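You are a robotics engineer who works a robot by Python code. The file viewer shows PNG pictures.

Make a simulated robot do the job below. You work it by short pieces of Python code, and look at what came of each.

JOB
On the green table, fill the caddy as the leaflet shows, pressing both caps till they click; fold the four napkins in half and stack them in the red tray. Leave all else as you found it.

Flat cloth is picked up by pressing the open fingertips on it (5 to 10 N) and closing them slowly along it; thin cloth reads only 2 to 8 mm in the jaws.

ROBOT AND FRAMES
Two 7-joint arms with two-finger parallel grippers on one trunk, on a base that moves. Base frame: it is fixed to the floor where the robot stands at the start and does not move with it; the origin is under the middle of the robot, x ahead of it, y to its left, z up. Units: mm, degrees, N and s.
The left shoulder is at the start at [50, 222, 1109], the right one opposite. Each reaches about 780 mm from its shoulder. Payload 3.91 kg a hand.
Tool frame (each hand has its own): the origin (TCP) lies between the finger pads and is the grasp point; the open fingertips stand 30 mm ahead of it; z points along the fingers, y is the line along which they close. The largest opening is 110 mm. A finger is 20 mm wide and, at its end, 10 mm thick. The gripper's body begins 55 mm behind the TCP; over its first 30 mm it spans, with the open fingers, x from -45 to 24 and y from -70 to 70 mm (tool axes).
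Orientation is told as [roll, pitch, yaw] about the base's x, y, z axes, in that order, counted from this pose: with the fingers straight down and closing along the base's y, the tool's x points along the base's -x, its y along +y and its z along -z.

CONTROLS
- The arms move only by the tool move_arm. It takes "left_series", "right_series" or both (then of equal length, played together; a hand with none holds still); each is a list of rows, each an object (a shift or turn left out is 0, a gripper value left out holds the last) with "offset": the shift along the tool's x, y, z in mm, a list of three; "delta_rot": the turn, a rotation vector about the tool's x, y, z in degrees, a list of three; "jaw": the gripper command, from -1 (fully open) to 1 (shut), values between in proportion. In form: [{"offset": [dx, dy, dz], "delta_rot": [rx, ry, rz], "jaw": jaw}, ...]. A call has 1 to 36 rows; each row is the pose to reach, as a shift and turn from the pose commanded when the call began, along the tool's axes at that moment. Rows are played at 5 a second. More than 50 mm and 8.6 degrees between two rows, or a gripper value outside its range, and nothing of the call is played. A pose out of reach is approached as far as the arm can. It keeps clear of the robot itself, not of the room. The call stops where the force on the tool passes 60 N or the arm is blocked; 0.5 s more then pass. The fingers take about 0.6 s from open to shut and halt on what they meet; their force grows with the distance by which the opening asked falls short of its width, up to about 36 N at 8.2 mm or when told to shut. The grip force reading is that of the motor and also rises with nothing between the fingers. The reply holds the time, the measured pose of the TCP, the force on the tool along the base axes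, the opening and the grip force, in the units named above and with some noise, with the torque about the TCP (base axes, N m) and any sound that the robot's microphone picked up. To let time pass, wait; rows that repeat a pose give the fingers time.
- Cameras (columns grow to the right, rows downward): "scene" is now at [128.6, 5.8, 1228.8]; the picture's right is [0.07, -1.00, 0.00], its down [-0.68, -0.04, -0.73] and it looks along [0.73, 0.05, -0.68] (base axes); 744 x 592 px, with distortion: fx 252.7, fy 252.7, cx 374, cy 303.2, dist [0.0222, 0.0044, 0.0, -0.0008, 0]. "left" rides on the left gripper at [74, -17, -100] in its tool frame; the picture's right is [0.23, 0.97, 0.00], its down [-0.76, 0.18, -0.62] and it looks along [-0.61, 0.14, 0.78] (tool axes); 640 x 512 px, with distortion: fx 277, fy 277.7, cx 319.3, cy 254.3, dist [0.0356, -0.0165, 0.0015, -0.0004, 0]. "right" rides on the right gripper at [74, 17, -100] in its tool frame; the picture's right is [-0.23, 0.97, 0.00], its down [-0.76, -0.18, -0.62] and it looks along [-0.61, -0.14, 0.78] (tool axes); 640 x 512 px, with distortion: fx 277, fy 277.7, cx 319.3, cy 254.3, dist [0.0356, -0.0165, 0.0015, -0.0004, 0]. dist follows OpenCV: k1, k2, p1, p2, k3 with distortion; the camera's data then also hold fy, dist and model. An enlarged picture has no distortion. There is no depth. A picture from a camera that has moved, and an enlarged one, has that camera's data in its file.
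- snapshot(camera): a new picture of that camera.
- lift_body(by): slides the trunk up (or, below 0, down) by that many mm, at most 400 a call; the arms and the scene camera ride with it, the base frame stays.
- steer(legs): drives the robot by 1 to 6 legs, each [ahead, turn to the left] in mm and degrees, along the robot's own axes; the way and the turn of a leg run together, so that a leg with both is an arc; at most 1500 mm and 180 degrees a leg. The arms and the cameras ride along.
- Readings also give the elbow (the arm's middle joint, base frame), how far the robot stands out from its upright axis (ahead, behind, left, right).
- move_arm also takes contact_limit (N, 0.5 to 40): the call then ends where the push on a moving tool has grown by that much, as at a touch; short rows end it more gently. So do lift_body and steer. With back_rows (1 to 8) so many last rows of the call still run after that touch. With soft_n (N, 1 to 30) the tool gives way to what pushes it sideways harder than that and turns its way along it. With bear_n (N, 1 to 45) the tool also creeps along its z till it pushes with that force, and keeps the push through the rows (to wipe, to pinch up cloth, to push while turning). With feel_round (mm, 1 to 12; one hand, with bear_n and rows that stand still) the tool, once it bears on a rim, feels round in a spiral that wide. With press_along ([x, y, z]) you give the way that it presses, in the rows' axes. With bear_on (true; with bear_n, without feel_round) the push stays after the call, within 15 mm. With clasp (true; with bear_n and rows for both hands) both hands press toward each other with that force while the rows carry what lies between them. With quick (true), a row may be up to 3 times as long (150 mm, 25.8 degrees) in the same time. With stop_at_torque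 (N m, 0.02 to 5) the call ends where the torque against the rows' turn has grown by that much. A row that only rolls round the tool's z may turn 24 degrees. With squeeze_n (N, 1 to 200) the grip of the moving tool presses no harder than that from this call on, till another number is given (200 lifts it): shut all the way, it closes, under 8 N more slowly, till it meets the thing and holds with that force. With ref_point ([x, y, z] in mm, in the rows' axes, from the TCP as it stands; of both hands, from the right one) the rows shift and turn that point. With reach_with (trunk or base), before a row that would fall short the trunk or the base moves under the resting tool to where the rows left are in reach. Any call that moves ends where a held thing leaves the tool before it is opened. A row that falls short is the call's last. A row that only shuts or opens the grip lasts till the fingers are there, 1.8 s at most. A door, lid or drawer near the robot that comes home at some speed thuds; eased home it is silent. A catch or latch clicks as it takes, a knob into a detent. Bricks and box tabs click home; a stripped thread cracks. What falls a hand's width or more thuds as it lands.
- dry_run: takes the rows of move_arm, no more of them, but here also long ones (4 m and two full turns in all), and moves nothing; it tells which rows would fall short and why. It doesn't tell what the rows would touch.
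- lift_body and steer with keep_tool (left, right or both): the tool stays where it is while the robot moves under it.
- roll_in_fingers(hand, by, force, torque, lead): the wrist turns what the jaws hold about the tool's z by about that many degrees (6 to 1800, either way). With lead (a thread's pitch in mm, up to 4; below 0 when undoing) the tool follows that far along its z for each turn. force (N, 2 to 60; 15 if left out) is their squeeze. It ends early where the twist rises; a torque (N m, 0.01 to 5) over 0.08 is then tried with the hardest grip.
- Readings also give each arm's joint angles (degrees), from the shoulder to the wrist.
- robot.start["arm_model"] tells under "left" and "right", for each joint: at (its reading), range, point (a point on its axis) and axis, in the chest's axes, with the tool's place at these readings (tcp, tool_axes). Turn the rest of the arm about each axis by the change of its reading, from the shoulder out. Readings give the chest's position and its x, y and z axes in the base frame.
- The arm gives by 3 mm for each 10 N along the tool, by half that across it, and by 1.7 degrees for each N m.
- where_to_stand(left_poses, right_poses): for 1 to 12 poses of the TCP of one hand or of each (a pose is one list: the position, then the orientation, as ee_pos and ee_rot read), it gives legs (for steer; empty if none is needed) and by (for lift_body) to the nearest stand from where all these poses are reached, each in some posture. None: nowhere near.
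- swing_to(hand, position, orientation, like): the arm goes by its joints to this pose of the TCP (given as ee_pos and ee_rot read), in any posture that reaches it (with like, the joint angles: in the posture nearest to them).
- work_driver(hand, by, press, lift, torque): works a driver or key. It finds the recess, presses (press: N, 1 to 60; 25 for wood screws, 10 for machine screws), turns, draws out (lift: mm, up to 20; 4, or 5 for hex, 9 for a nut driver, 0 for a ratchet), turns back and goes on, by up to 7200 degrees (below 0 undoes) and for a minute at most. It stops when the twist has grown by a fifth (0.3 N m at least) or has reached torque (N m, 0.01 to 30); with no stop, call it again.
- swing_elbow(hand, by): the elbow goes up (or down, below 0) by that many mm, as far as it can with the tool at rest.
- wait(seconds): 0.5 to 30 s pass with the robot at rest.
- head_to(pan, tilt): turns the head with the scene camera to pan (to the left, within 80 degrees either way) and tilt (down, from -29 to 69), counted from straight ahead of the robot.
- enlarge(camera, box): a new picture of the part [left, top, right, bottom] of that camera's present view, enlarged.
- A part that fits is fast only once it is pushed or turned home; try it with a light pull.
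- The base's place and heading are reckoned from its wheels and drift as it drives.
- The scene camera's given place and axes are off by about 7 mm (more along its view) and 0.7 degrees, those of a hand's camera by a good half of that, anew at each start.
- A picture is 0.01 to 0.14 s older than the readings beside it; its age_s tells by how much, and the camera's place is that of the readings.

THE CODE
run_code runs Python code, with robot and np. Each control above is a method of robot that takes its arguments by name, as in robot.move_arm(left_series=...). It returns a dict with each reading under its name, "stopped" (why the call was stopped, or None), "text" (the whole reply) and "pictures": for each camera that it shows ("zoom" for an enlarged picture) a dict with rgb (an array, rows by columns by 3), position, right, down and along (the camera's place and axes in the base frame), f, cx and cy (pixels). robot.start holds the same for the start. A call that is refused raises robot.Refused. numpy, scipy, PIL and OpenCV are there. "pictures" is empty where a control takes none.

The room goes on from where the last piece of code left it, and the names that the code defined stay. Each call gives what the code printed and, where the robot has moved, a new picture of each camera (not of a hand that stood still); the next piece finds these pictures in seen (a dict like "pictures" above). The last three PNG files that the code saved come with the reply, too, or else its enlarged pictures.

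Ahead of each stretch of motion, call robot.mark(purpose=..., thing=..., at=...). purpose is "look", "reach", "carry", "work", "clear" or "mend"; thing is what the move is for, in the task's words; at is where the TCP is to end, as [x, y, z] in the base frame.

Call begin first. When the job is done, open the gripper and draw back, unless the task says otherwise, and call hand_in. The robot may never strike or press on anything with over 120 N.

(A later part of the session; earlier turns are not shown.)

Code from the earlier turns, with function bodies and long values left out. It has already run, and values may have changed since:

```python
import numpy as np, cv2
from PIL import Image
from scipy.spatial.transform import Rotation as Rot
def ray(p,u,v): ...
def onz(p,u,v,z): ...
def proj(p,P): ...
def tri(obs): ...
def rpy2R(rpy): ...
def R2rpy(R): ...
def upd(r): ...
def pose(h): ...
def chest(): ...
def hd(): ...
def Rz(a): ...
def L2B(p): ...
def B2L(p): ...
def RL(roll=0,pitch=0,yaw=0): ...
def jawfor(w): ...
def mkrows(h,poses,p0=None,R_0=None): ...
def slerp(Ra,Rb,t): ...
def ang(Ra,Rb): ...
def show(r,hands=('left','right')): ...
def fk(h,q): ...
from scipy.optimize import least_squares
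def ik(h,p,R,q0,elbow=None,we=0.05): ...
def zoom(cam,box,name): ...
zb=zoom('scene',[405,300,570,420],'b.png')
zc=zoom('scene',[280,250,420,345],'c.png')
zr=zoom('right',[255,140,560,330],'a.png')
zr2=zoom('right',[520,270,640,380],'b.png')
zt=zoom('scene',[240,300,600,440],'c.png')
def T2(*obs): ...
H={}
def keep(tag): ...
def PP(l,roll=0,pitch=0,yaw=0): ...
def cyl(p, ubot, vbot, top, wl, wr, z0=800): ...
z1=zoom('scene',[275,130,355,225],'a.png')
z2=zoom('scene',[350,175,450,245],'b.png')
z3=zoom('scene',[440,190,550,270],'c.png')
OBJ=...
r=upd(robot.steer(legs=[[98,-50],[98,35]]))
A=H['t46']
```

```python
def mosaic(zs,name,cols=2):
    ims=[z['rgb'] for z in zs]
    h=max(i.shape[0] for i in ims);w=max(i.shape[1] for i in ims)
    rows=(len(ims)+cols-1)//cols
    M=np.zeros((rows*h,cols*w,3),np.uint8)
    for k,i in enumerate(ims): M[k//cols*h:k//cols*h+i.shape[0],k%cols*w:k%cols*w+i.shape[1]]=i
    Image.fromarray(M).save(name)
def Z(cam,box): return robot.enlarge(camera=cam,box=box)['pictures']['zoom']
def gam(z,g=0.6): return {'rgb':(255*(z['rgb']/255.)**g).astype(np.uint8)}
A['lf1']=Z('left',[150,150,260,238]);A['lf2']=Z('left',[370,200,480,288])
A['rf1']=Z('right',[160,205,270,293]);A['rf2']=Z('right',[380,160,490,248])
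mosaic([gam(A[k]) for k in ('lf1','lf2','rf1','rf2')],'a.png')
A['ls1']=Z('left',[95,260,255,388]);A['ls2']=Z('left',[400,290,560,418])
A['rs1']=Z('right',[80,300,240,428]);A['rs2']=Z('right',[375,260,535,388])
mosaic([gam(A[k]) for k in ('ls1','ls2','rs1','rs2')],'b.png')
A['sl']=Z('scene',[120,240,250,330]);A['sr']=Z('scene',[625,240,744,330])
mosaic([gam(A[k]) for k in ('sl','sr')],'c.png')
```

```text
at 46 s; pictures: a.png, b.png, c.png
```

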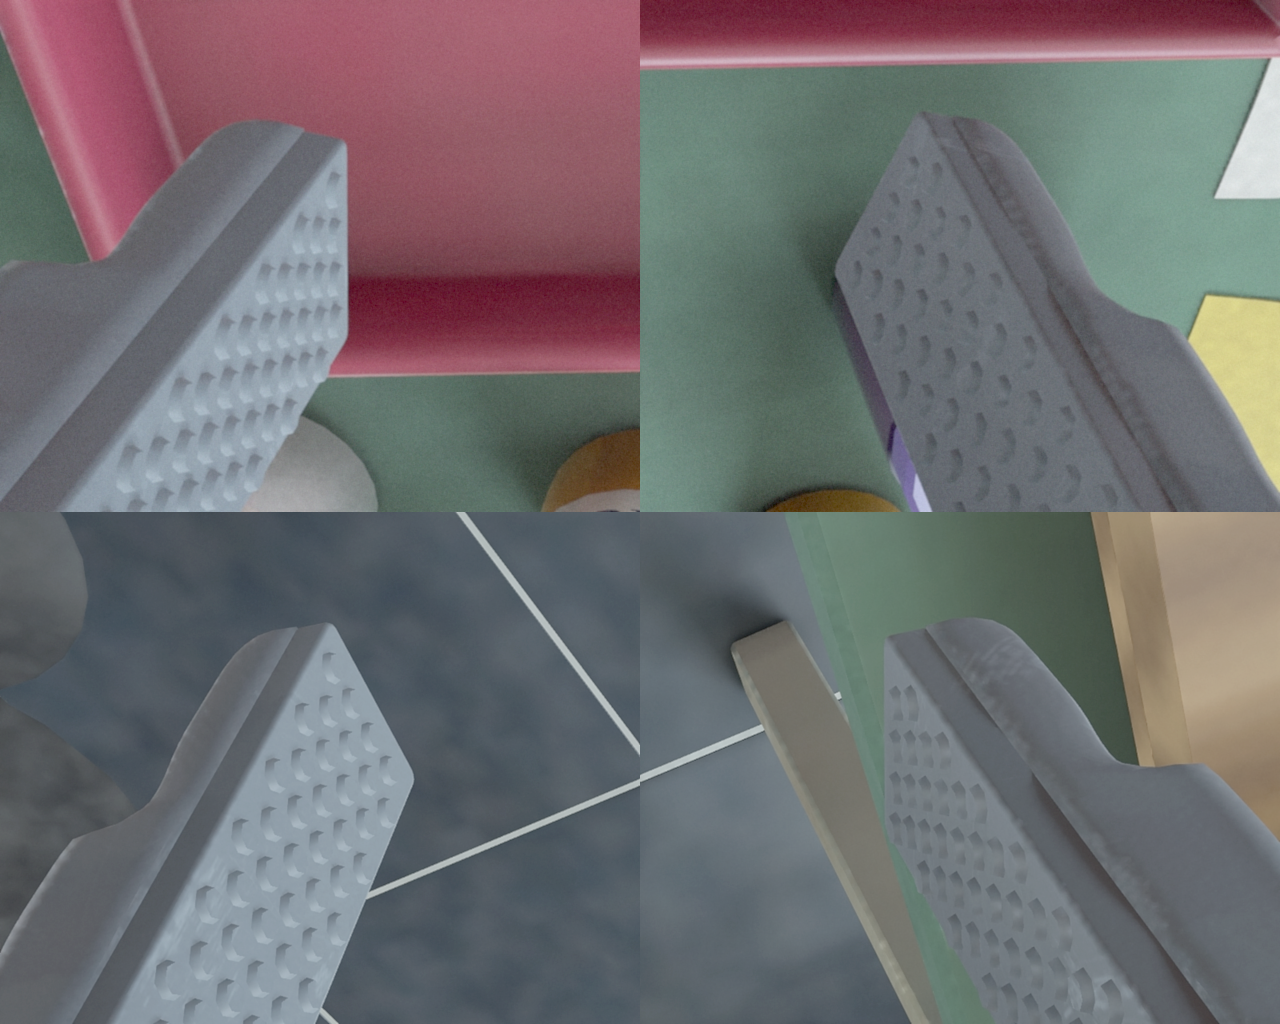

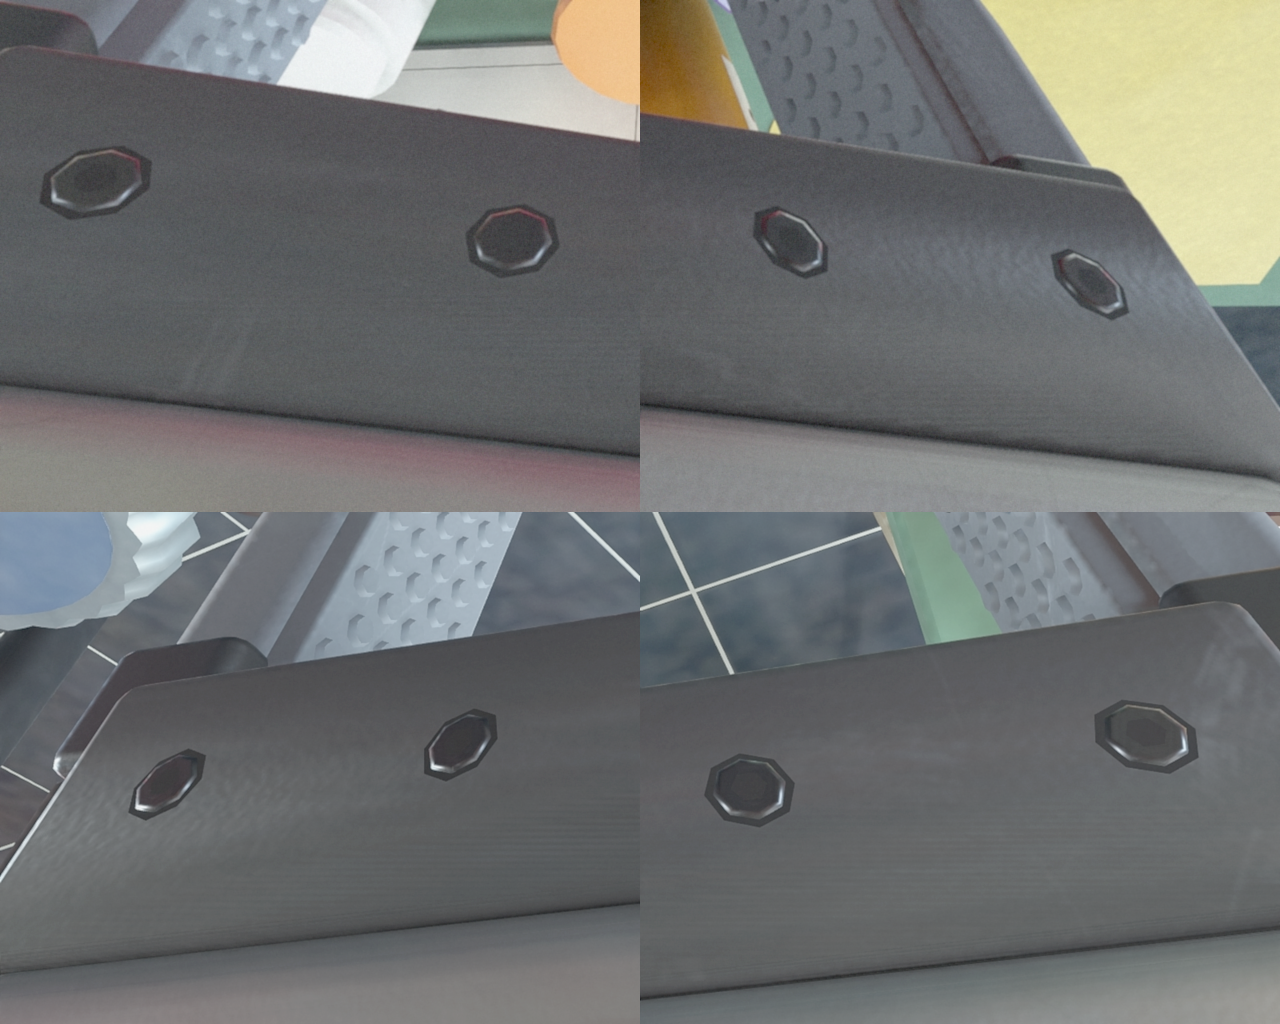

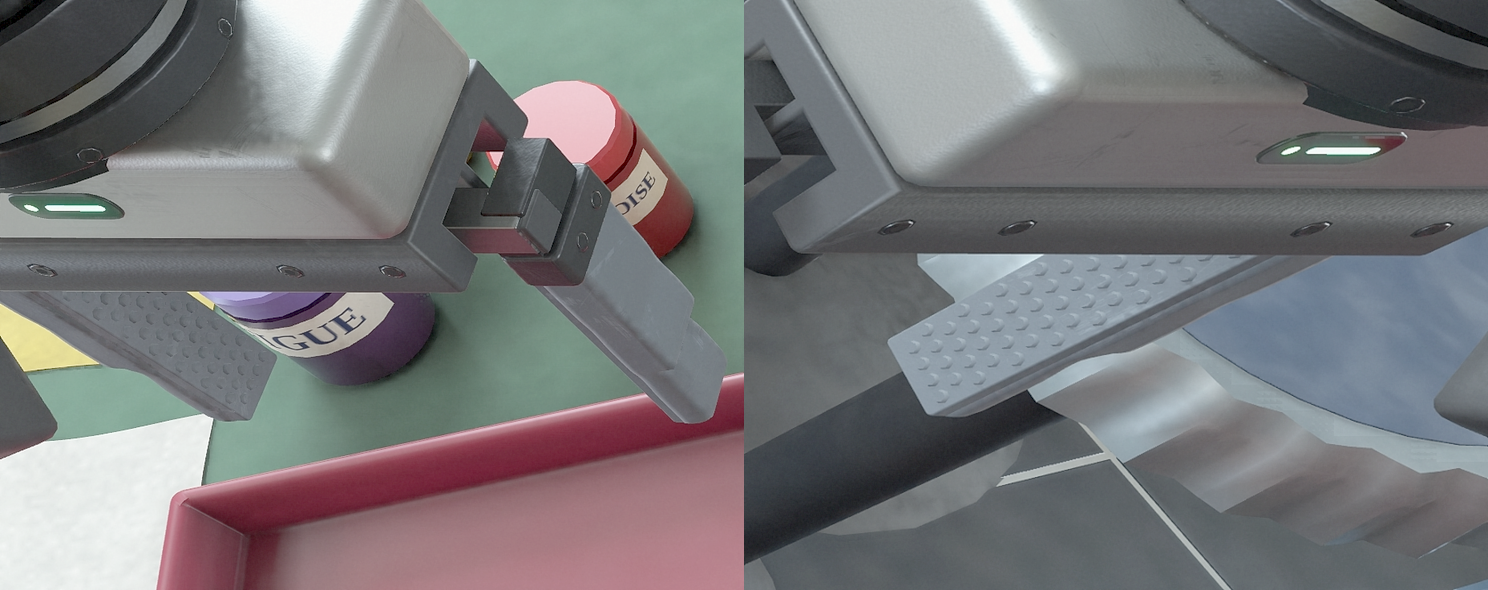

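```python
from scipy.ndimage import map_coordinates, gaussian_filter
def onzN(p,uv,z): return np.array([onz(p,u,v,z) for u,v in uv])
def circ(c,r,n=48,a0=0,a1=360):
    t=np.radians(np.linspace(a0,a1,n,endpoint=False)); return np.array(c)+r*np.stack([np.cos(t),np.sin(t),0*t],1)
def fitcirc(p,c,r,iters=(10,5,3),fixr=False,mask=None,sig=1.0):
    im=gaussian_filter(p['rgb'].astype(float),(sig,sig,0)); c=np.array(c,float); Hh,W=im.shape[:2]
    for k in iters:
        q=proj(p,circ(c,r,72)); q2=proj(p,circ(c,r+0.5,72))
        t=np.roll(q,-1,0)-np.roll(q,1,0); n=np.stack([t[:,1],-t[:,0]],1); n/=np.linalg.norm(n,axis=1)[:,None]
        s=np.arange(-k,k+.01,.25); E=[];Wt=[]
        for i in range(72):
            pts=q[i]+s[:,None]*n[i]
            if pts.min()<2 or pts[:,0].max()>W-3 or pts[:,1].max()>Hh-3: continue
            if mask is not None and not mask(*q[i]): continue
            v=np.stack([map_coordinates(im[:,:,ch],[pts[:,1],pts[:,0]],order=1) for ch in range(3)],1)
            g=np.linalg.norm(v[6:]-v[:-6],axis=1)*np.exp(-(s[3:-3]/(1.5*k))**2); j=g.argmax()
            E.append(pts[j+3]);Wt.append(min(g[j],15))
        E=np.array(E);Wt=np.array(Wt)/15;P=onzN(p,E,c[2])
        f=lambda x:(np.linalg.norm(P[:,:2]-x[:2],axis=1)-(r if fixr else x[2]))*Wt
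        s_=least_squares(f,[c[0],c[1],r],loss='cauchy',f_scale=0.25); c[:2]=s_.x[:2]; r=r if fixr else s_.x[2]
    return c,r,E
def draw(p,curves,name=None,pts=(),g=1.0):
    im=np.ascontiguousarray(gam(p,g)['rgb'])
    for C in curves:
        for u,v in proj(p,C): 
            if abs(u)<5000 and abs(v)<5000: cv2.circle(im,(int(round(u)),int(round(v))),1,(0,255,0),-1)
    for u,v in pts: cv2.circle(im,(int(round(u)),int(round(v))),1,(255,0,0),-1)
    if name: Image.fromarray(im).save(name)
    return {'rgb':im}
RAD=dict(BL=26,BM=23.5,BR=23.5,FL=28,FM=28,FR=28)
OBS=[]  # (cam, stand, picture, name, u, v, sigma_px_per_f, angular radius or None)
def addcirc(cam,stand,p,name,u,v,z,r,**kw):
    c,rr,E=fitcirc(p,onz(p,u,v,z),r,**kw); uv=proj(p,c)[0]
    OBS.append(dict(cam=cam,stand=stand,p=p,n=name,uv=uv,rad=rr/(p['position'][2]-z),sig=0.0012))
    print(cam,stand,name,B2L(c),round(rr,1)); return circ(c,rr)
def addpt(cam,stand,p,name,u,v,sig=0.002,**kw): OBS.append(dict(cam=cam,stand=stand,p=p,n=name,uv=np.array([u,v],float),rad=None,sig=sig,**kw))
ov=[]
for cam,st,p,d in [('scene',1,A['zs'],dict(BL=(196,313),BM=(344,282),BR=(488,251),FL=(231,447),FM=(388,412),FR=(541,377))),
   ('right',1,A['zr'],dict(FR=(383,212),BR=(389,358),BM=(575,286),FM=(600,112))),
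   ('left',1,A['zl'],dict(BL=(50,122))),
   ('scene',0,H['t41']['zc'],dict(BL=(170,211),BM=(338,216),BR=(508,221),FL=(187,342),FM=(366,347),FR=(546,353))),
   ('right',0,H['t40']['zr'],dict(FR=(206,262),BR=(220,354),BM=(345,337)))]:
    cs=[addcirc(cam,st,p,n,u,v,834,RAD[n]) for n,(u,v) in d.items()]
    ov.append(draw(p,cs))
mosaic(ov[:3],'a.png');mosaic(ov[3:],'b.png')
```

```text
scene 1 BL [347.3   5.1 834. ] 24.4
scene 1 BM [366.  -74.2 834. ] 22.4
scene 1 BR [ 384.7 -153.4  834. ] 22.3
scene 1 FL [273.8 -12.2 834. ] 26.4
scene 1 FM [292.5 -91.4 834. ] 26.4
scene 1 FR [ 311.2 -170.6  834. ] 26.4
right 1 FR [ 315.2 -170.5  834. ] 25.8
right 1 BR [ 386.9 -153.3  834. ] 21.8
right 1 BM [368.7 -76.  834. ] 21.9
right 1 FM [297.  -93.3 834. ] 25.8
left 1 BL [341.2   2.9 834. ] 27.6
scene 0 BL [348.9   0.  834. ] 24.4
scene 0 BM [367.  -79.5 834. ] 22.4
scene 0 BR [ 385.1 -159.   834. ] 22.4
scene 0 FL [275.1 -16.8 834. ] 26.5
scene 0 FM [293.2 -96.2 834. ] 26.5
scene 0 FR [ 311.3 -175.6  834. ] 26.5
right 0 FR [ 311.5 -171.1  834. ] 25.8
right 0 BR [ 383.6 -154.5  834. ] 21.8
right 0 BM [365.9 -76.9 834. ] 21.8
at 46 s; pictures: a.png, b.png
```

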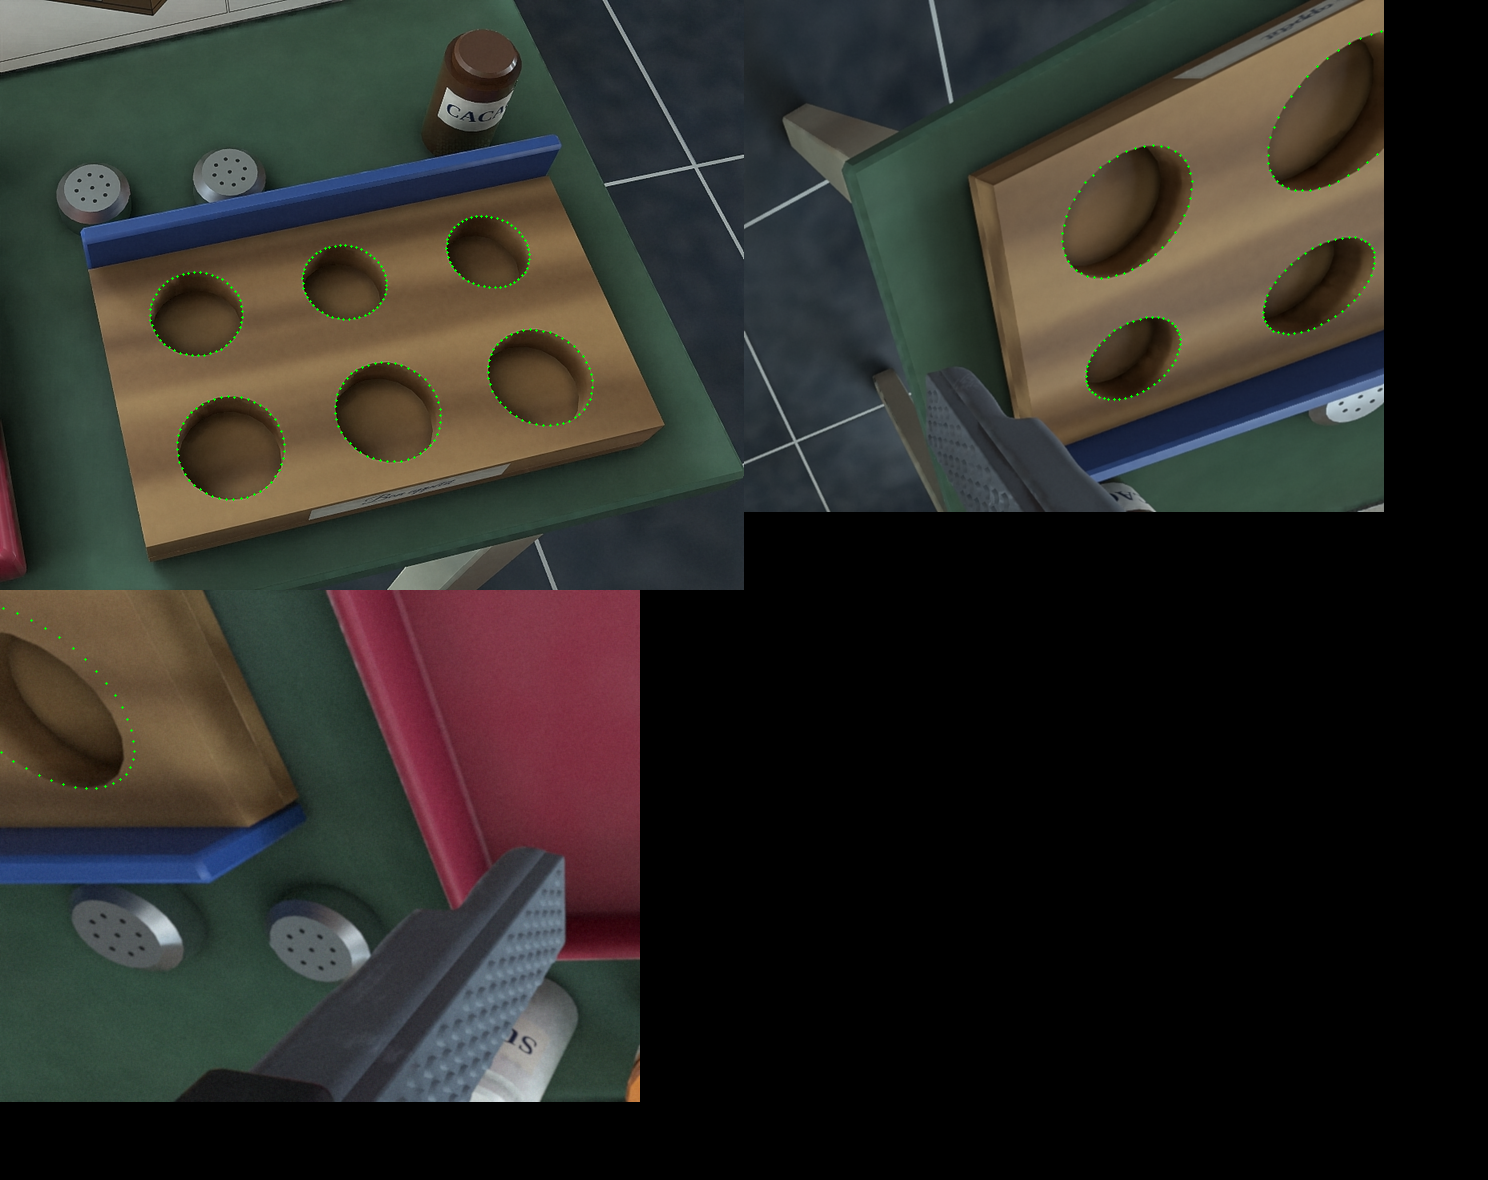

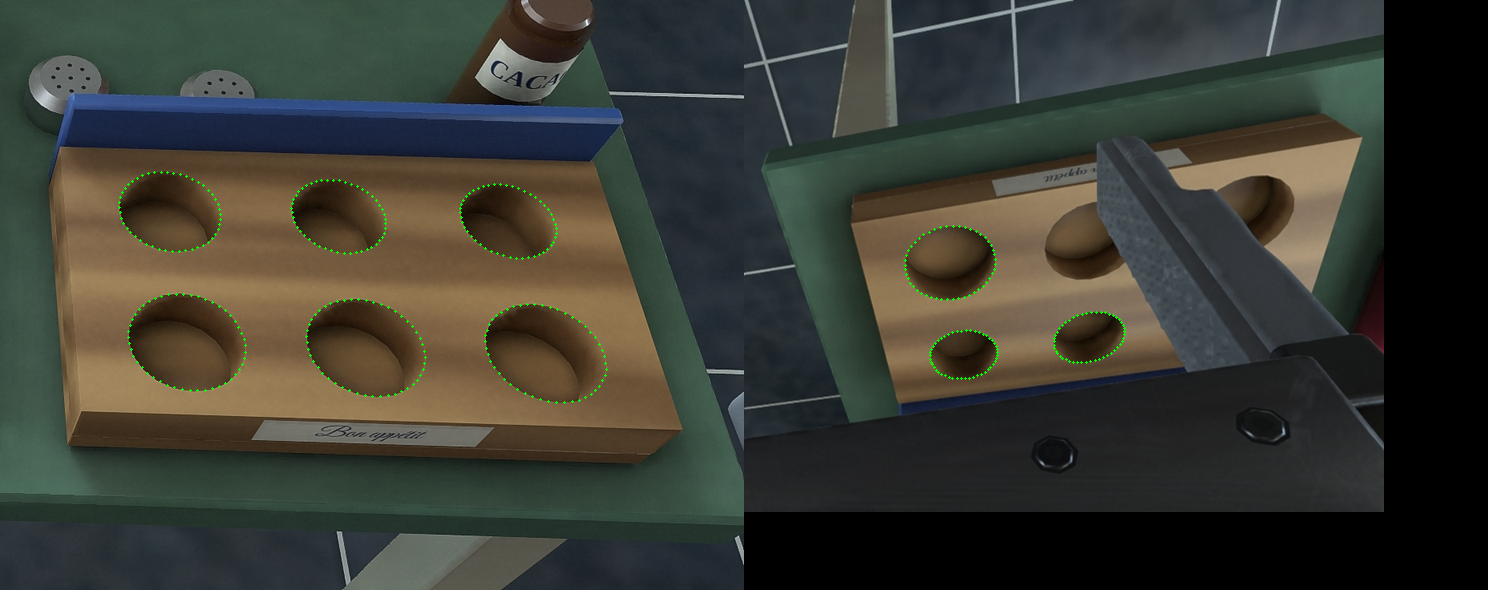

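```python
OBS=[o for o in OBS if not(o['cam']=='left' and o['n']=='BL')]
def c3(p,pts,z):
    P=onzN(p,pts,z); s=least_squares(lambda x:np.linalg.norm(P[:,:2]-x[:2],axis=1)-x[2],[*P[:,:2].mean(0),20]); return np.array([s.x[0],s.x[1],z]),s.x[2]
def addcirc2(cam,stand,p,name,pts,z,iters=(4,3),**kw):
    c,r=c3(p,pts,z); u,v=proj(p,c)[0]; return addcirc(cam,stand,p,name,u,v,z,r,iters=iters,**kw)
ov=[]
cs=[addcirc2('left',1,A['zl'],'BL',[(5,43),(60,68),(112,125),(122,170),(85,197),(30,180)],834)]
ov.append(draw(A['zl'],cs))
cs=[addcirc2('left',1,A['zl2'],'orange',[(38,257),(62,228),(110,230),(133,258),(110,288),(60,287)],857),addcirc2('left',1,A['zl2'],'red',[(254,322),(275,296),(320,296),(341,322),(320,345),(275,344)],857)]
ov.append(draw(A['zl2'],cs))
cs=[addcirc2('scene',1,A['zs2'],'orange',[(416,233),(440,205),(480,203),(503,232),(480,262),(440,265)],857),addcirc2('scene',1,A['zs2'],'red',[(236,183),(262,172),(295,183),(301,205),(285,224)],857,mask=lambda u,v:u>270 or v<200),
    addcirc2('scene',1,A['zs2'],'sugar',[(573,203),(590,182),(620,182),(635,203),(617,225),(588,224)],875)]
ov.append(draw(A['zs2'],cs))
z1,z2=H['t41']['z1'],H['t41']['z2']
cs=[addcirc2('scene',0,z1,'red',[(409,340),(435,308),(490,304),(518,338),(492,371),(438,371)],857),addcirc2('scene',0,z1,'purple',[(165,380),(190,348),(245,346),(274,380),(250,410),(195,413)],857),addcirc2('scene',0,z1,'bottle',[(207,80),(220,65),(252,64),(267,80),(252,96),(222,97)],933)]
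ov.append(draw(z1,cs))
cs=[addcirc2('scene',0,z2,'orange',[(77,203),(110,165),(175,165),(209,203),(180,245),(110,247)],857),addcirc2('scene',0,z2,'sugar',[(335,187),(360,160),(410,160),(433,187),(405,214),(358,213)],875)]
ov.append(draw(z2,cs))
cs=[addcirc2('scene',1,A['zs'],'cocoa',[(458,50),(472,31),(503,33),(516,53),(500,73),(470,70)],875)]
ov.append(draw(A['zs'],cs))
mosaic(ov,'a.png')
# points
for cam,st,p,d in [('scene',1,A['zs'],dict(cap1=(92,187.5),cap2=(229.5,171.5),cFR=(663.5,425),cFL=(146,548),cBL=(89,268.5),cBR=(549.5,177.5))),
  ('left',1,A['zl'],dict(cap1=(311,358.5),cap2=(116.5,344.5),cBL=(248,237))),
  ('right',1,A['zr'],dict(cFR=(250,184))),
  ('scene',0,H['t41']['zc'],dict(cap1=(71.5,75.5),cFR=(681.5,429.5),cFL=(81,411),cBL=(60,147),cBR=(593,161))),
  ('right',0,H['t40']['zr'],dict(cFR=(108,224),cFL=(618,137),cBR=(155,403))),
  ('scene',1,A['zs2'],dict(yc=(93,35.5),wc=(30,395))),
  ('left',1,A['zl2'],dict(yc2=(567,212),wc=(570,174))),
  ('scene',0,z1,dict(yc2=(125,485),wc=(126,528))),]:
    for n,(u,v) in d.items():
        if n!='yc': addpt(cam,st,p,n,u,v)
rA=A['r']
def TP(h,r): return (np.array(r[h+'_ee_pos'],float),rpy2R(r[h+'_ee_rot']))
for cam,k,h,d in [('left','lf1','left',{'p+-':(346,141),'p--':(348,337)}),('left','lf2','left',{'p++':(282,111),'p-+':(193,273)}),
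  ('right','rf1','right',{'p+-':(331,109),'p--':(415,268)}),('right','rf2','right',{'p++':(245,123),'p-+':(244,318)}),
  ('left','ls1','left',{'s-2':(96,182),'s-1':(513,241)}),('left','ls2','left',{'s+1':(151,242),'s+2':(450.5,284)}),
  ('right','rs1','right',{'s-2':(167,272.5),'s-1':(460.5,233)}),('right','rs2','right',{'s+1':(110,278),'s+2':(506.5,224.5)}),
  ('scene','sl','left',{'s+1':(41.5,270.5),'s-1':(290,271.5),'s-2':(392,272),'p-+':(278,356),'p++':(251,421)}),
  ('scene','sr','right',{'s+2':(152.5,227.5),'s+1':(273,227.5),'s-1':(567.5,229),'s-2':(687.5,229.5),'p--':(142.5,340),'p+-':(184,416)})]:
    for n,(u,v) in d.items(): addpt(cam,1,A[k],n,u,v,sig=0.002 if n[0]=='s' else 0.003,tool=TP(h,rA),hand=h)
```

```text
left 1 BL [344.9   2.2 834. ] 24.0
left 1 orange [449.4 227.9 857. ] 23.4
left 1 red [469.2 343.7 857. ] 23.1
scene 1 orange [455.  239.3 857. ] 23.8
scene 1 red [476.  358.5 857. ] 23.8
scene 1 sugar [462.7 154.5 875. ] 17.5
scene 0 red [483.7 352.  857. ] 23.8
scene 0 purple [430.3 444.7 857. ] 23.8
scene 0 bottle [518.6 451.7 933. ] 13.0
scene 0 orange [461.2 232.5 857. ] 23.8
scene 0 sugar [470.3 148.1 875. ] 15.6
scene 1 cocoa [ 488.  -155.6  875. ] 17.4
at 46 s; pictures: a.png
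```

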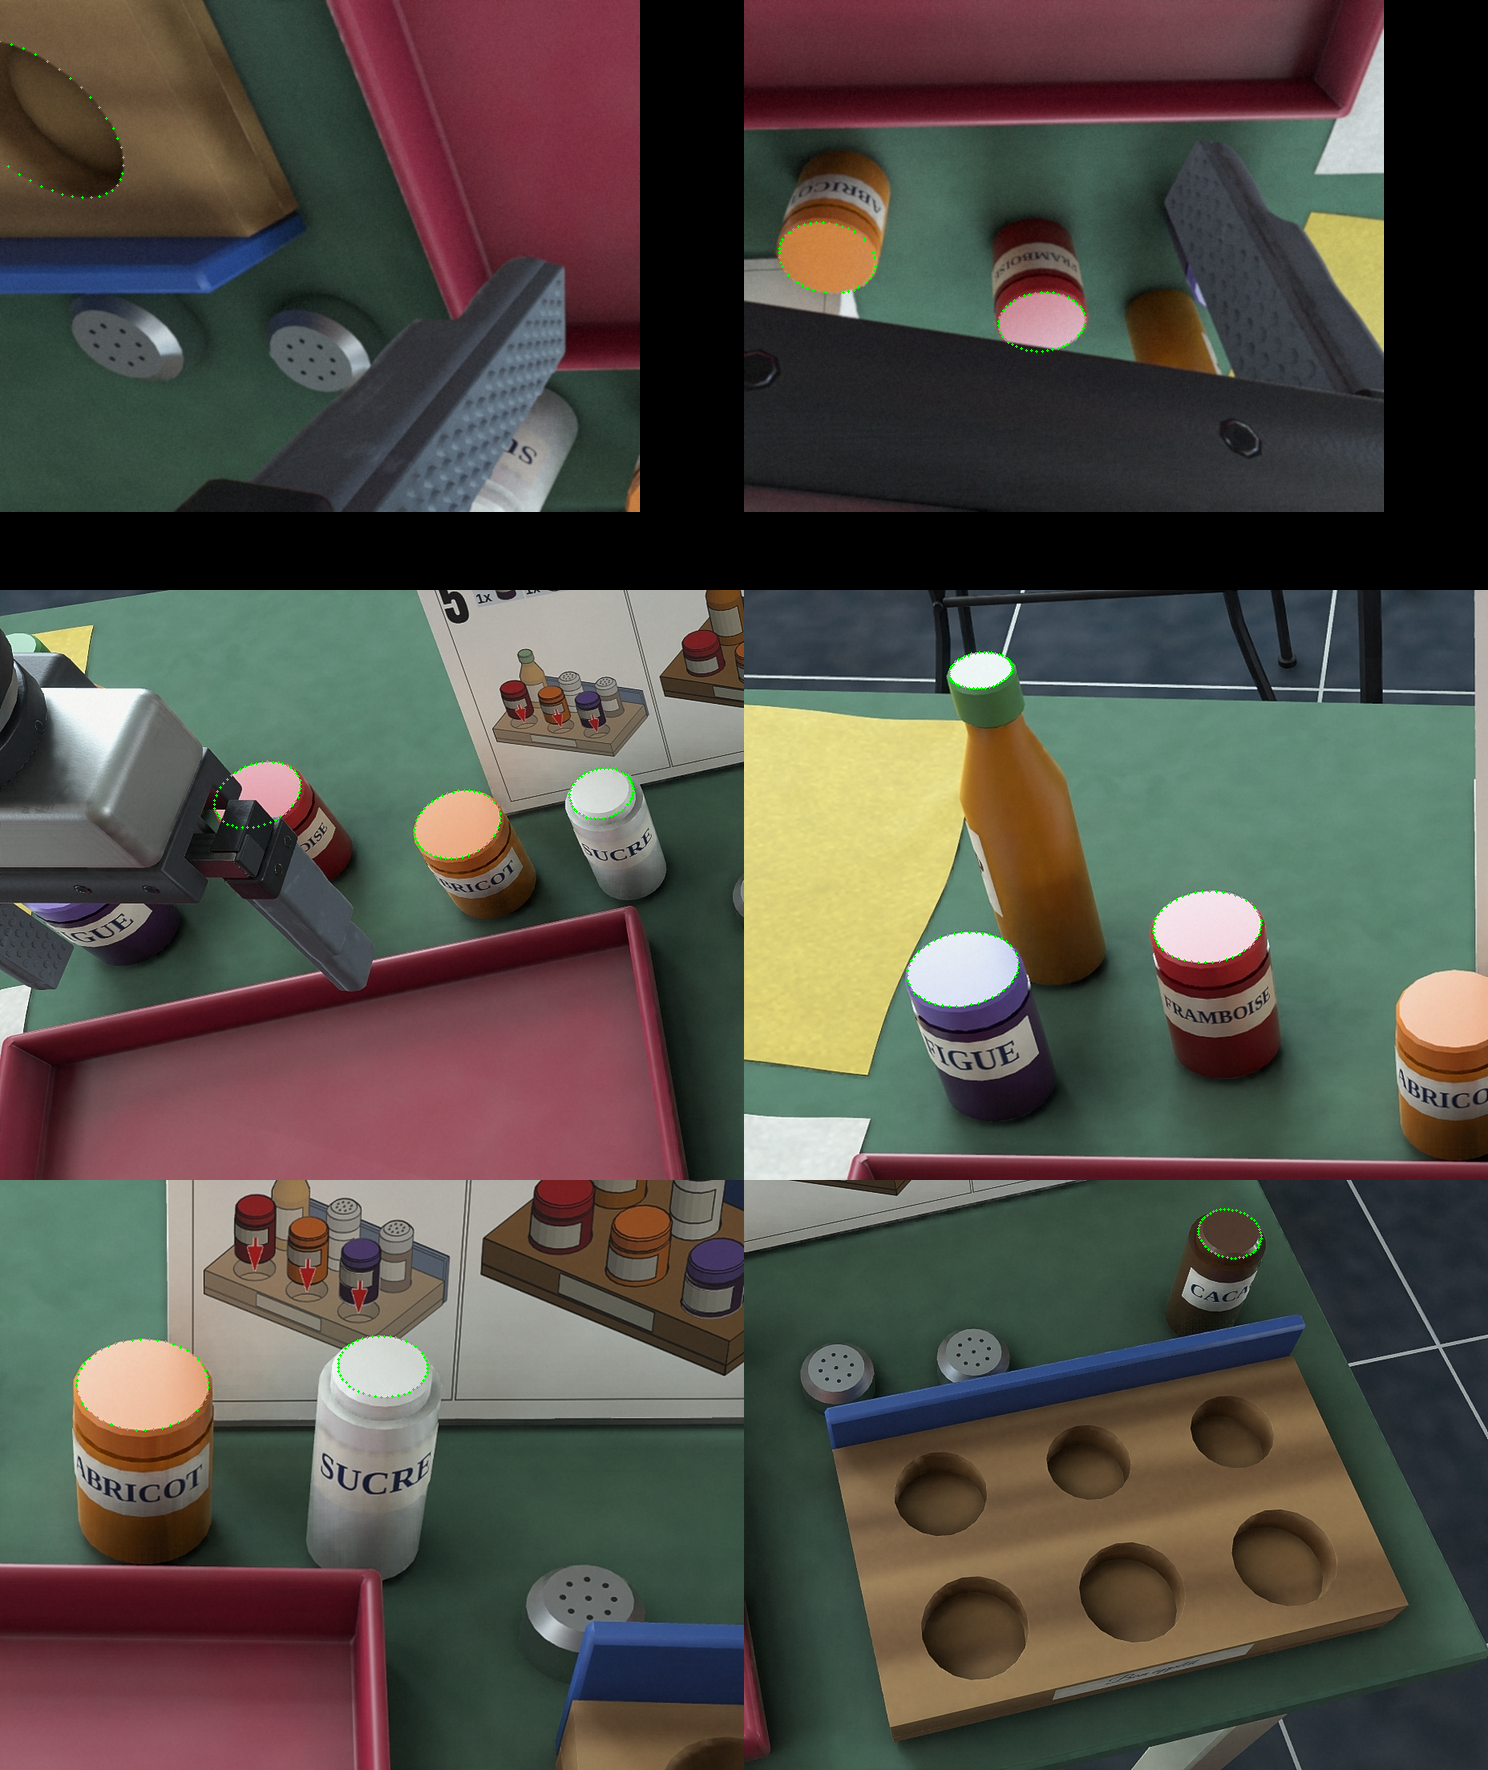

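```python
ZG={**{n:'zc' for n in ['BL','BM','BR','FL','FM','FR','cFR','cFL','cBL','cBR']},'orange':'zj','red':'zj','purple':'zj','sugar':'zs','cocoa':'zs','cap1':'zk','cap2':'zk','wc':'zt','yc2':'zt','bottle':'zb'}
RG={'BL':'rBL','BM':'rB','BR':'rB','FL':'rF','FM':'rF','FR':'rF','orange':'rj','red':'rj','purple':'rj'}
Z0=dict(zc=834,zj=857,zs=875,zk=820,zt=801,zb=933)
C1=chest()[0].copy()
def corr(p,x):
    M=np.stack([p['right'],p['down'],p['along']],1); U,_,Vt=np.linalg.svd(M); M=U@Vt
    M2=M@Rot.from_rotvec(np.radians(x[3:6])).as_matrix()
    q=dict(p); q['position']=np.array(p['position'])+M@x[:3]; q['right'],q['down'],q['along']=M2.T; return q
def toolpt(n,g):
    if n[0]=='p': return np.array([g[0]*(1 if n[1]=='+' else -1),g[6]*(1 if n[2]=='+' else -1),g[1]])
    return np.array([g[2],(g[4] if n[2]=='1' else g[5])*(1 if n[1]=='+' else -1),g[3]])
CAL={}
def solveBA(verbose=True):
    names=sorted({o['n'] for o in OBS if 'tool' not in o}); idx={};x0=[];pr=[]
    def add(k,v,s):
        v=np.atleast_1d(v).astype(float); idx[k]=slice(len(x0),len(x0)+len(v)); x0.extend(v); pr.extend(np.broadcast_to(s,v.shape))
    add('scene',np.zeros(6),[4,4,7,.45,.45,.45]);add('left',np.zeros(6),[2.3,2.3,3.5,.25,.25,.25]);add('right',np.zeros(6),[2.3,2.3,3.5,.25,.25,.25])
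    stands=sorted({o['stand'] for o in OBS}-{1})
    for s in stands: add(('st',s),np.zeros(3),[10,10,1.5])
    add('g',[9.3,30,21,-62,25,47,55],[1,.7,5,8,5,5,.4])
    for k,v in Z0.items(): add(k,v,30)
    for k in sorted(set(RG.values())): add(k,24,10)
    for n in names:
        o=[o for o in OBS if o['n']==n][0]; add(('P',n),onz(o['p'],*o['uv'],Z0[ZG[n]])[:2],100)
    hk=sorted({(o['cam'] if 'tool' not in o else o['hand'],o['stand'],o.get('k',0)) for o in OBS if (o['cam']!='scene')!=('tool' in o)})
    for k in hk: add(('e',)+k,np.zeros(3),0.5)
    x0=np.array(x0);pr=np.array(pr)
    def res(x,det=False):
        out=[];D=[]
        for o in OBS:
            q=corr(o['p'],x[idx[o['cam']]])
            if 'tool' in o:
                P=o['tool'][0]+o['tool'][1]@toolpt(o['n'],x[idx['g']])
                if o['cam']=='scene': P=P+x[idx[('e',o['hand'],o['stand'],o.get('k',0))]]
            else:
                P=np.array([*x[idx[('P',o['n'])]],x[idx[ZG[o['n']]]][0]])
                if o['stand']!=1:
                    s=x[idx[('st',o['stand'])]]; P=C1+Rz(s[2])@(P-C1)+[s[0],s[1],0]
                if o['cam']!='scene': P=P-x[idx[('e',o['cam'],o['stand'],o.get('k',0))]]
            e=(proj(q,P)[0]-o['uv'])/q['f']; out+=list(e/o['sig']); er=0
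            if o['rad'] is not None and o['n'] in RG:
                er=o['rad']*(q['position'][2]-P[2])-x[idx[RG[o['n']]]][0]; out.append(er/0.2)
            if det: D.append((o['cam'],o['stand'],o['n'],np.round(e*np.linalg.norm(P-q['position']),1).tolist(),round(er,2)))
        out.append((x[idx['zb']][0]-x[idx['zj']][0]-76)/1.5); out.append((x[idx['zs']][0]-x[idx['zj']][0]-18)/2)
        if 'ztouch' in CAL: out.append((x[idx['zt']][0]-CAL['ztouch'])/0.7)
        return D if det else np.concatenate([out,(x-x0)/pr])
    s=least_squares(res,x0,loss='soft_l1',f_scale=2,x_scale=np.minimum(pr,3))
    sd=np.sqrt(np.diag(np.linalg.inv(s.jac.T@s.jac)))
    for k in ('scene','left','right'): CAL[k]=s.x[idx[k]]
    CAL['P']={n:np.array([*s.x[idx[('P',n)]],s.x[idx[ZG[n]]][0]]) for n in names}
    CAL['x']={k:s.x[v] for k,v in idx.items()}
    if verbose:
        for k,v in idx.items():
            if k[0]=='P': print(k[1],B2L(CAL['P'][k[1]]),sd[v])
            else: print(k,np.round(s.x[v],2).tolist(),np.round(sd[v],2).tolist())
        print([d for d in res(s.x,True) if max(map(abs,d[3]))>0.7 or abs(d[4])>.3], s.cost)
solveBA()
```

```text
scene [-0.4, 0.04, 9.82, -0.33, 0.08, -0.22] [1.05, 0.98, 1.02, 0.12, 0.09, 0.06]
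left [0.79, -0.68, -1.93, 0.0, 0.55, -0.08] [0.22, 0.55, 0.93, 0.14, 0.1, 0.07]
right [-0.05, -2.3, -3.67, 0.24, 0.03, -0.17] [0.23, 0.54, 0.93, 0.13, 0.11, 0.07]
('st', 0) [1.6, 0.17, -0.36] [0.56, 0.76, 0.1]
g [9.75, 29.95, 22.86, -63.34, 25.18, 45.92, 55.35] [0.18, 0.67, 0.44, 0.88, 0.15, 0.25, 0.31]
zc [832.82] [1.23]
zj [860.53] [1.56]
zs [879.18] [2.19]
zk [820.15] [1.67]
zt [801.23] [4.18]
zb [936.51] [2.16]
rB [22.03] [0.09]
rBL [24.08] [0.13]
rF [26.02] [0.09]
rj [23.14] [0.11]
BL [344.8   4.5 832.8] [0.9 0.6]
BM [363.5 -73.3 832.8] [0.8 0.6]
BR [ 382.1 -151.1  832.8] [0.8 0.6]
FL [272.7 -12.6 832.8] [0.8 0.7]
FM [291.5 -90.5 832.8] [0.7 0.5]
FR [ 310.  -168.4  832.8] [0.7 0.5]
bottle [493.4 440.8 936.5] [3.5 1.9]
cBL [370.4  61.7 832.8] [1.  0.7]
cBR [ 430.  -190.8  832.8] [1.2 0.9]
cFL [224.1  27.  832.8] [0.8 0.7]
cFR [ 284.6 -225.3  832.8] [0.7 0.6]
cap1 [429.3  64.3 820.2] [1.3 0.9]
cap2 [440.6 -13.7 820.2] [1.3 1.1]
cocoa [ 478.2 -150.5  879.2] [1.8 1.3]
orange [445.  231.6 860.5] [1.3 0.7]
purple [412.5 435.8 860.5] [2.  1.4]
red [464.6 346.5 860.5] [1.5 0.9]
sugar [452.7 149.5 879.2] [2.1 0.8]
wc [375.8 481.7 801.2] [3.  3.1]
yc2 [400.2 494.6 801.2] [3.4 3.2]
('e', 'left', 1, 0) [-0.2, 0.08, 0.14] [0.48, 0.5, 0.43]
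('e', 'right', 0, 0) [0.15, -0.05, 0.03] [0.45, 0.41, 0.43]
('e', 'right', 1, 0) [0.08, 0.01, -0.14] [0.41, 0.4, 0.4]
[('scene', 1, 'cBR', [-0.7, -0.8], 0), ('scene', 0, 'cap1', [-0.6, 1.1], 0), ('scene', 0, 'cBR', [-0.1, 0.8], 0), ('scene', 1, 'wc', [0.5, -0.8], 0), ('scene', 1, 'p++', [-1.0, 0.2], 0)] 13.356246398063124
at 46 s; pictures: none, as the robot has not moved
```

```python
def C(cam,p,stand=1):
    q=corr(p,CAL[cam])
    if stand==0:
        s=CAL['x'][('st',0)]; Ri=Rz(-s[2]); q['position']=C1+Ri@(q['position']-C1-[s[0],s[1],0])
        for k in ('right','down','along'): q[k]=Ri@q[k]
    return q
def sil(p,uv,c):
    o,d=ray(p,*uv); n=np.cross(d,[0,0,1]); n/=np.linalg.norm(n); return round(float((o-c)@n),1)
def hat(p,uv,c,r):
    o,d=ray(p,*uv); dh=d[:2]; a=dh@dh; b=2*dh@(o-c)[:2]; cc=(o-c)[:2]@(o-c)[:2]-r*r; t=(-b-np.sqrt(max(b*b-4*a*cc,0)))/2/a; return round(float(o[2]+t*d[2]),1)
q1,q2=C('scene',z1,0),C('scene',z2,0);qs2=C('scene',A['zs2']);qs=C('scene',A['zs']);ql2=C('left',A['zl2']);ql=C('left',A['zl'])
P=CAL['P']
print('orange',sil(q2,(75,290),P['orange']),sil(q2,(213.5,290),P['orange']),hat(q2,(146,383),P['orange'],24.5))
print('sugar',sil(q2,(311.5,290),P['sugar']),sil(q2,(430.5,290),P['sugar']),'neck',sil(q2,(331,200),P['sugar']),sil(q2,(434,200),P['sugar']),hat(q2,(380,253),P['sugar'],20.5))
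print('bottle',sil(q1,(217,210),P['bottle']),sil(q1,(345,300),P['bottle']),hat(q1,(325,394),P['bottle'],22.5),'shoulder',hat(q1,(275,222),P['bottle'],22.5),'capbot',hat(q1,(246,138),P['bottle'],14.5))
print('red',hat(q1,(488,488),P['red'],24.5),'purple',hat(q1,(265,530),P['purple'],24.5))
print('sugar bot',hat(qs2,(638,309),P['sugar'],20.5),'orange bot',hat(qs2,(503,327),P['orange'],24.5), hat(ql2,(105,151),P['orange'],24.5))
print('left bottle',sil(ql2,(385,325),P['bottle']),sil(ql2,(455,325),P['bottle']),hat(ql2,(412,289),P['bottle'],22.5))
print('caddy bottom',hat(qs,(645,441),P['cFR'],0),hat(qs,(153,561),P['cFL'],0),'hole floor',hat(qs,(190,300),P['BL'],0))
print('cap',sil(qs,(56,195),P['cap1']),sil(qs,(131,195),P['cap1']))
print('blue top',B2L(tri([(qs,82,230),(ql,210,291)])[0]),tri([(qs,82,230),(ql,210,291)])[1])
zt=803
ov=[draw(qs,[circ([*P[n][:2],z],r) for n,r in dict(BL=24,BM=22,BR=22,FL=26,FM=26,FR=26).items() for z in (811,)]+[circ([*P[n][:2],z],20.5) for n in ('cap1','cap2') for z in (zt,)]+[circ([*P['cocoa'][:2],z],20.5) for z in (zt,868)],g=.6),
    draw(q1,[circ([*P[n][:2],zt],r) for n,r in dict(bottle=22.5,red=24.5,purple=24.5).items()]+[circ([*P['bottle'][:2],z],r) for z,r in ((890,22.5),(920,14.5))],g=.6),
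    draw(ql,[circ([*P[n][:2],z],20.5) for n in ('cap1','cap2') for z in (zt,816)],g=.5),
    draw(ql2,[circ([*P[n][:2],zt],r) for n,r in dict(bottle=22.5,red=24.5,orange=24.5).items()],g=.6)]
mosaic(ov,'a.png')
```

```text
orange -25.1 25.5 801.3
sugar -21.1 20.9 neck -17.0 17.5 869.9
bottle -22.1 21.3 805.7 shoulder 890.9 capbot 922.0
red 801.2 purple 800.6
sugar bot 802.8 orange bot 799.6 800.3
left bottle 20.8 -20.2 806.2
caddy bottom 808.8 801.9 hole floor 847.7
cap -20.6 21.5
blue top [379.2  63.1 858.7] [0.2, 0.2]
at 46 s; pictures: a.png
```

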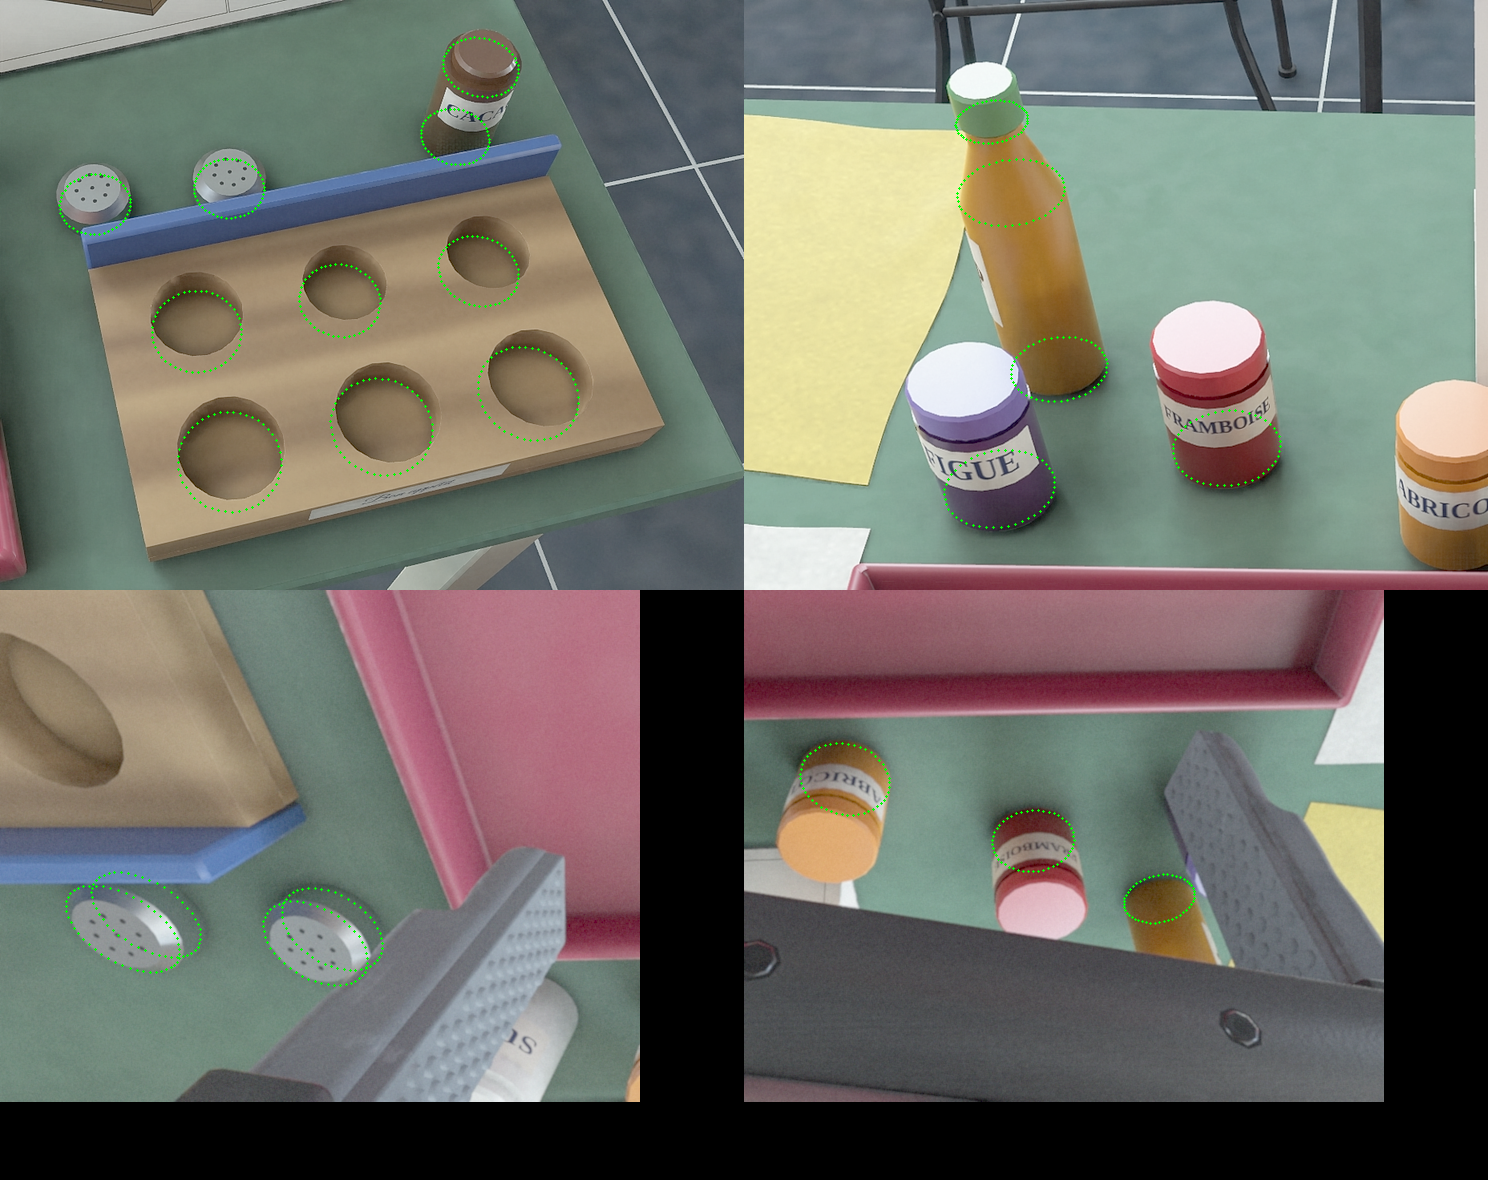

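```python
def path(p0,Ra,wps,Rb=None,blend=40,vmax=45,wmax=7.8,rot=(0.,1.),jaw=None,jawspan=(0.,.7),N=None,ease=(2,2),Rfun=None):
    # smooth path through corner points; the turn runs over the part rot of the way
    pts=[np.array(p0,float)]+[np.array(w,float) for w in wps]; D=[pts[0]]
    for i in range(1,len(pts)-1):
        a,b,c=pts[i-1:i+2]; la,lc=np.linalg.norm(b-a),np.linalg.norm(c-b)
        bl=blend[i-1] if hasattr(blend,'__len__') else blend
        da=min(bl,la*(1 if i==1 else .5)*.98); dc=min(bl,lc*(1 if i==len(pts)-2 else .5)*.98)
        s=b+(a-b)/la*da; e=b+(c-b)/lc*dc
        D+=[(1-t)**2*s+2*t*(1-t)*b+t*t*e for t in np.linspace(0,1,20)]
    D.append(pts[-1]); D=np.array(D); L=np.r_[0,np.cumsum(np.linalg.norm(np.diff(D,axis=0),axis=1)+1e-9)]
    u=np.linspace(0,1,400); Pd=np.stack([np.interp(u*L[-1],L,D[:,k]) for k in range(3)],1)
    Rb=Ra if Rb is None else Rb; f=np.clip((u-rot[0])/(rot[1]-rot[0]),0,1); f=0.6*f+0.4*f*f*(3-2*f)
    Rf=(lambda t:slerp(Ra,Rb,t)) if Rfun is None else Rfun
    tot=sum(ang(Rf(t),Rf(t+.1)) for t in np.arange(0,.95,.1))
    cost=np.r_[0,np.cumsum(np.maximum(np.linalg.norm(np.diff(Pd,axis=0),axis=1)/vmax,np.diff(f)*tot/wmax)+1e-9)]
    n=N
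    if n is None:
        n=1
        while sum(min(1,(k+1)/(ease[0]+1),(n-k)/(ease[1]+1)) for k in range(n))<cost[-1]: n+=1
    w=np.array([min(1,(k+1)/(ease[0]+1),(n-k)/(ease[1]+1)) for k in range(n)]); cs=np.cumsum(w)/w.sum()*cost[-1]
    out=[]
    for k,c in enumerate(cs):
        uu=np.interp(c,cost,u); j=None
        if jaw is not None: j=jaw[0]+(jaw[1]-jaw[0])*np.clip(((k+1)/n-jawspan[0])/(jawspan[1]-jawspan[0]),0,1)
        out.append((np.array([np.interp(uu,u,Pd[:,i]) for i in range(3)]),Rf(np.interp(uu,u,f)),j))
    return out
def go(h,poses,dry=False,quiet=False,**kw):
    rows=mkrows(h,poses)
    if dry: 
        t=robot.dry_run(**{h+'_series':rows})['text']; print(len(rows),'rows:',t); return t
    r=upd(robot.move_arm(**{h+'_series':rows},**kw))
    if not quiet: show(r,(h,)); print('local',B2L(r[h+'_ee_pos']))
    return r
def at(n,z): return np.array([*CAL['P'][n][:2],z])
# label azimuths (local frame) from label edges
def azim(p,uv,c,r):
    o,d=ray(p,*uv); dh=d[:2]; a=dh@dh; b=2*dh@(o-c)[:2]; cc=(o-c)[:2]@(o-c)[:2]-r*r; t=(-b-np.sqrt(max(b*b-4*a*cc,0)))/2/a
    v=o+t*d-c; return round((np.degrees(np.arctan2(v[1],v[0]))-hd())%360)
print('bottle edge',azim(q1,(247,297),P['bottle'],22),azim(ql2,(463,350),P['bottle'],22))
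print('FIGUE G',azim(q1,(221,467),P['purple'],25),'edge',azim(q1,(290,445),P['purple'],25))
print('FRAMBOISE B',azim(q1,(477,424),P['red'],25),'ABRICOT I',azim(q2,(138,313),P['orange'],25),'SUCRE C',azim(q2,(377,297),P['sugar'],21),'CACAO C',azim(qs,(484,115),P['cocoa'],21),azim(qs,(442,97),P['cocoa'],21))
CY=np.degrees(np.arctan2(*(B2L(P['BL'])-B2L(P['FL'])+B2L(P['BR'])-B2L(P['FR']))[[1,0]]));print('caddy yaw',CY)
p0,Ra=pose('left')
pl=path(p0,Ra,[at('bottle',985)],RL(yaw=25),jaw=(-1,jawfor(80)))
go('left',pl+path(at('bottle',985),RL(yaw=25),[at('bottle',890)]),dry=True)
```

```text
bottle edge 145 157
FIGUE G 191 edge 268
FRAMBOISE B 205 ABRICOT I 192 SUCRE C 194 CACAO C 189 116
caddy yaw 13.417489528032892
13 rows: left hand would fall short: row 11, 12, 13 (row 11: joint 1, 2 at its end (1 is at the shoulder); short by 4.0 mm and 0.0 degrees; another posture of the arm reaches the last pose; with reach_with the robot looks for a place from which the rows are in reach)
at 46 s; pictures: scene
```

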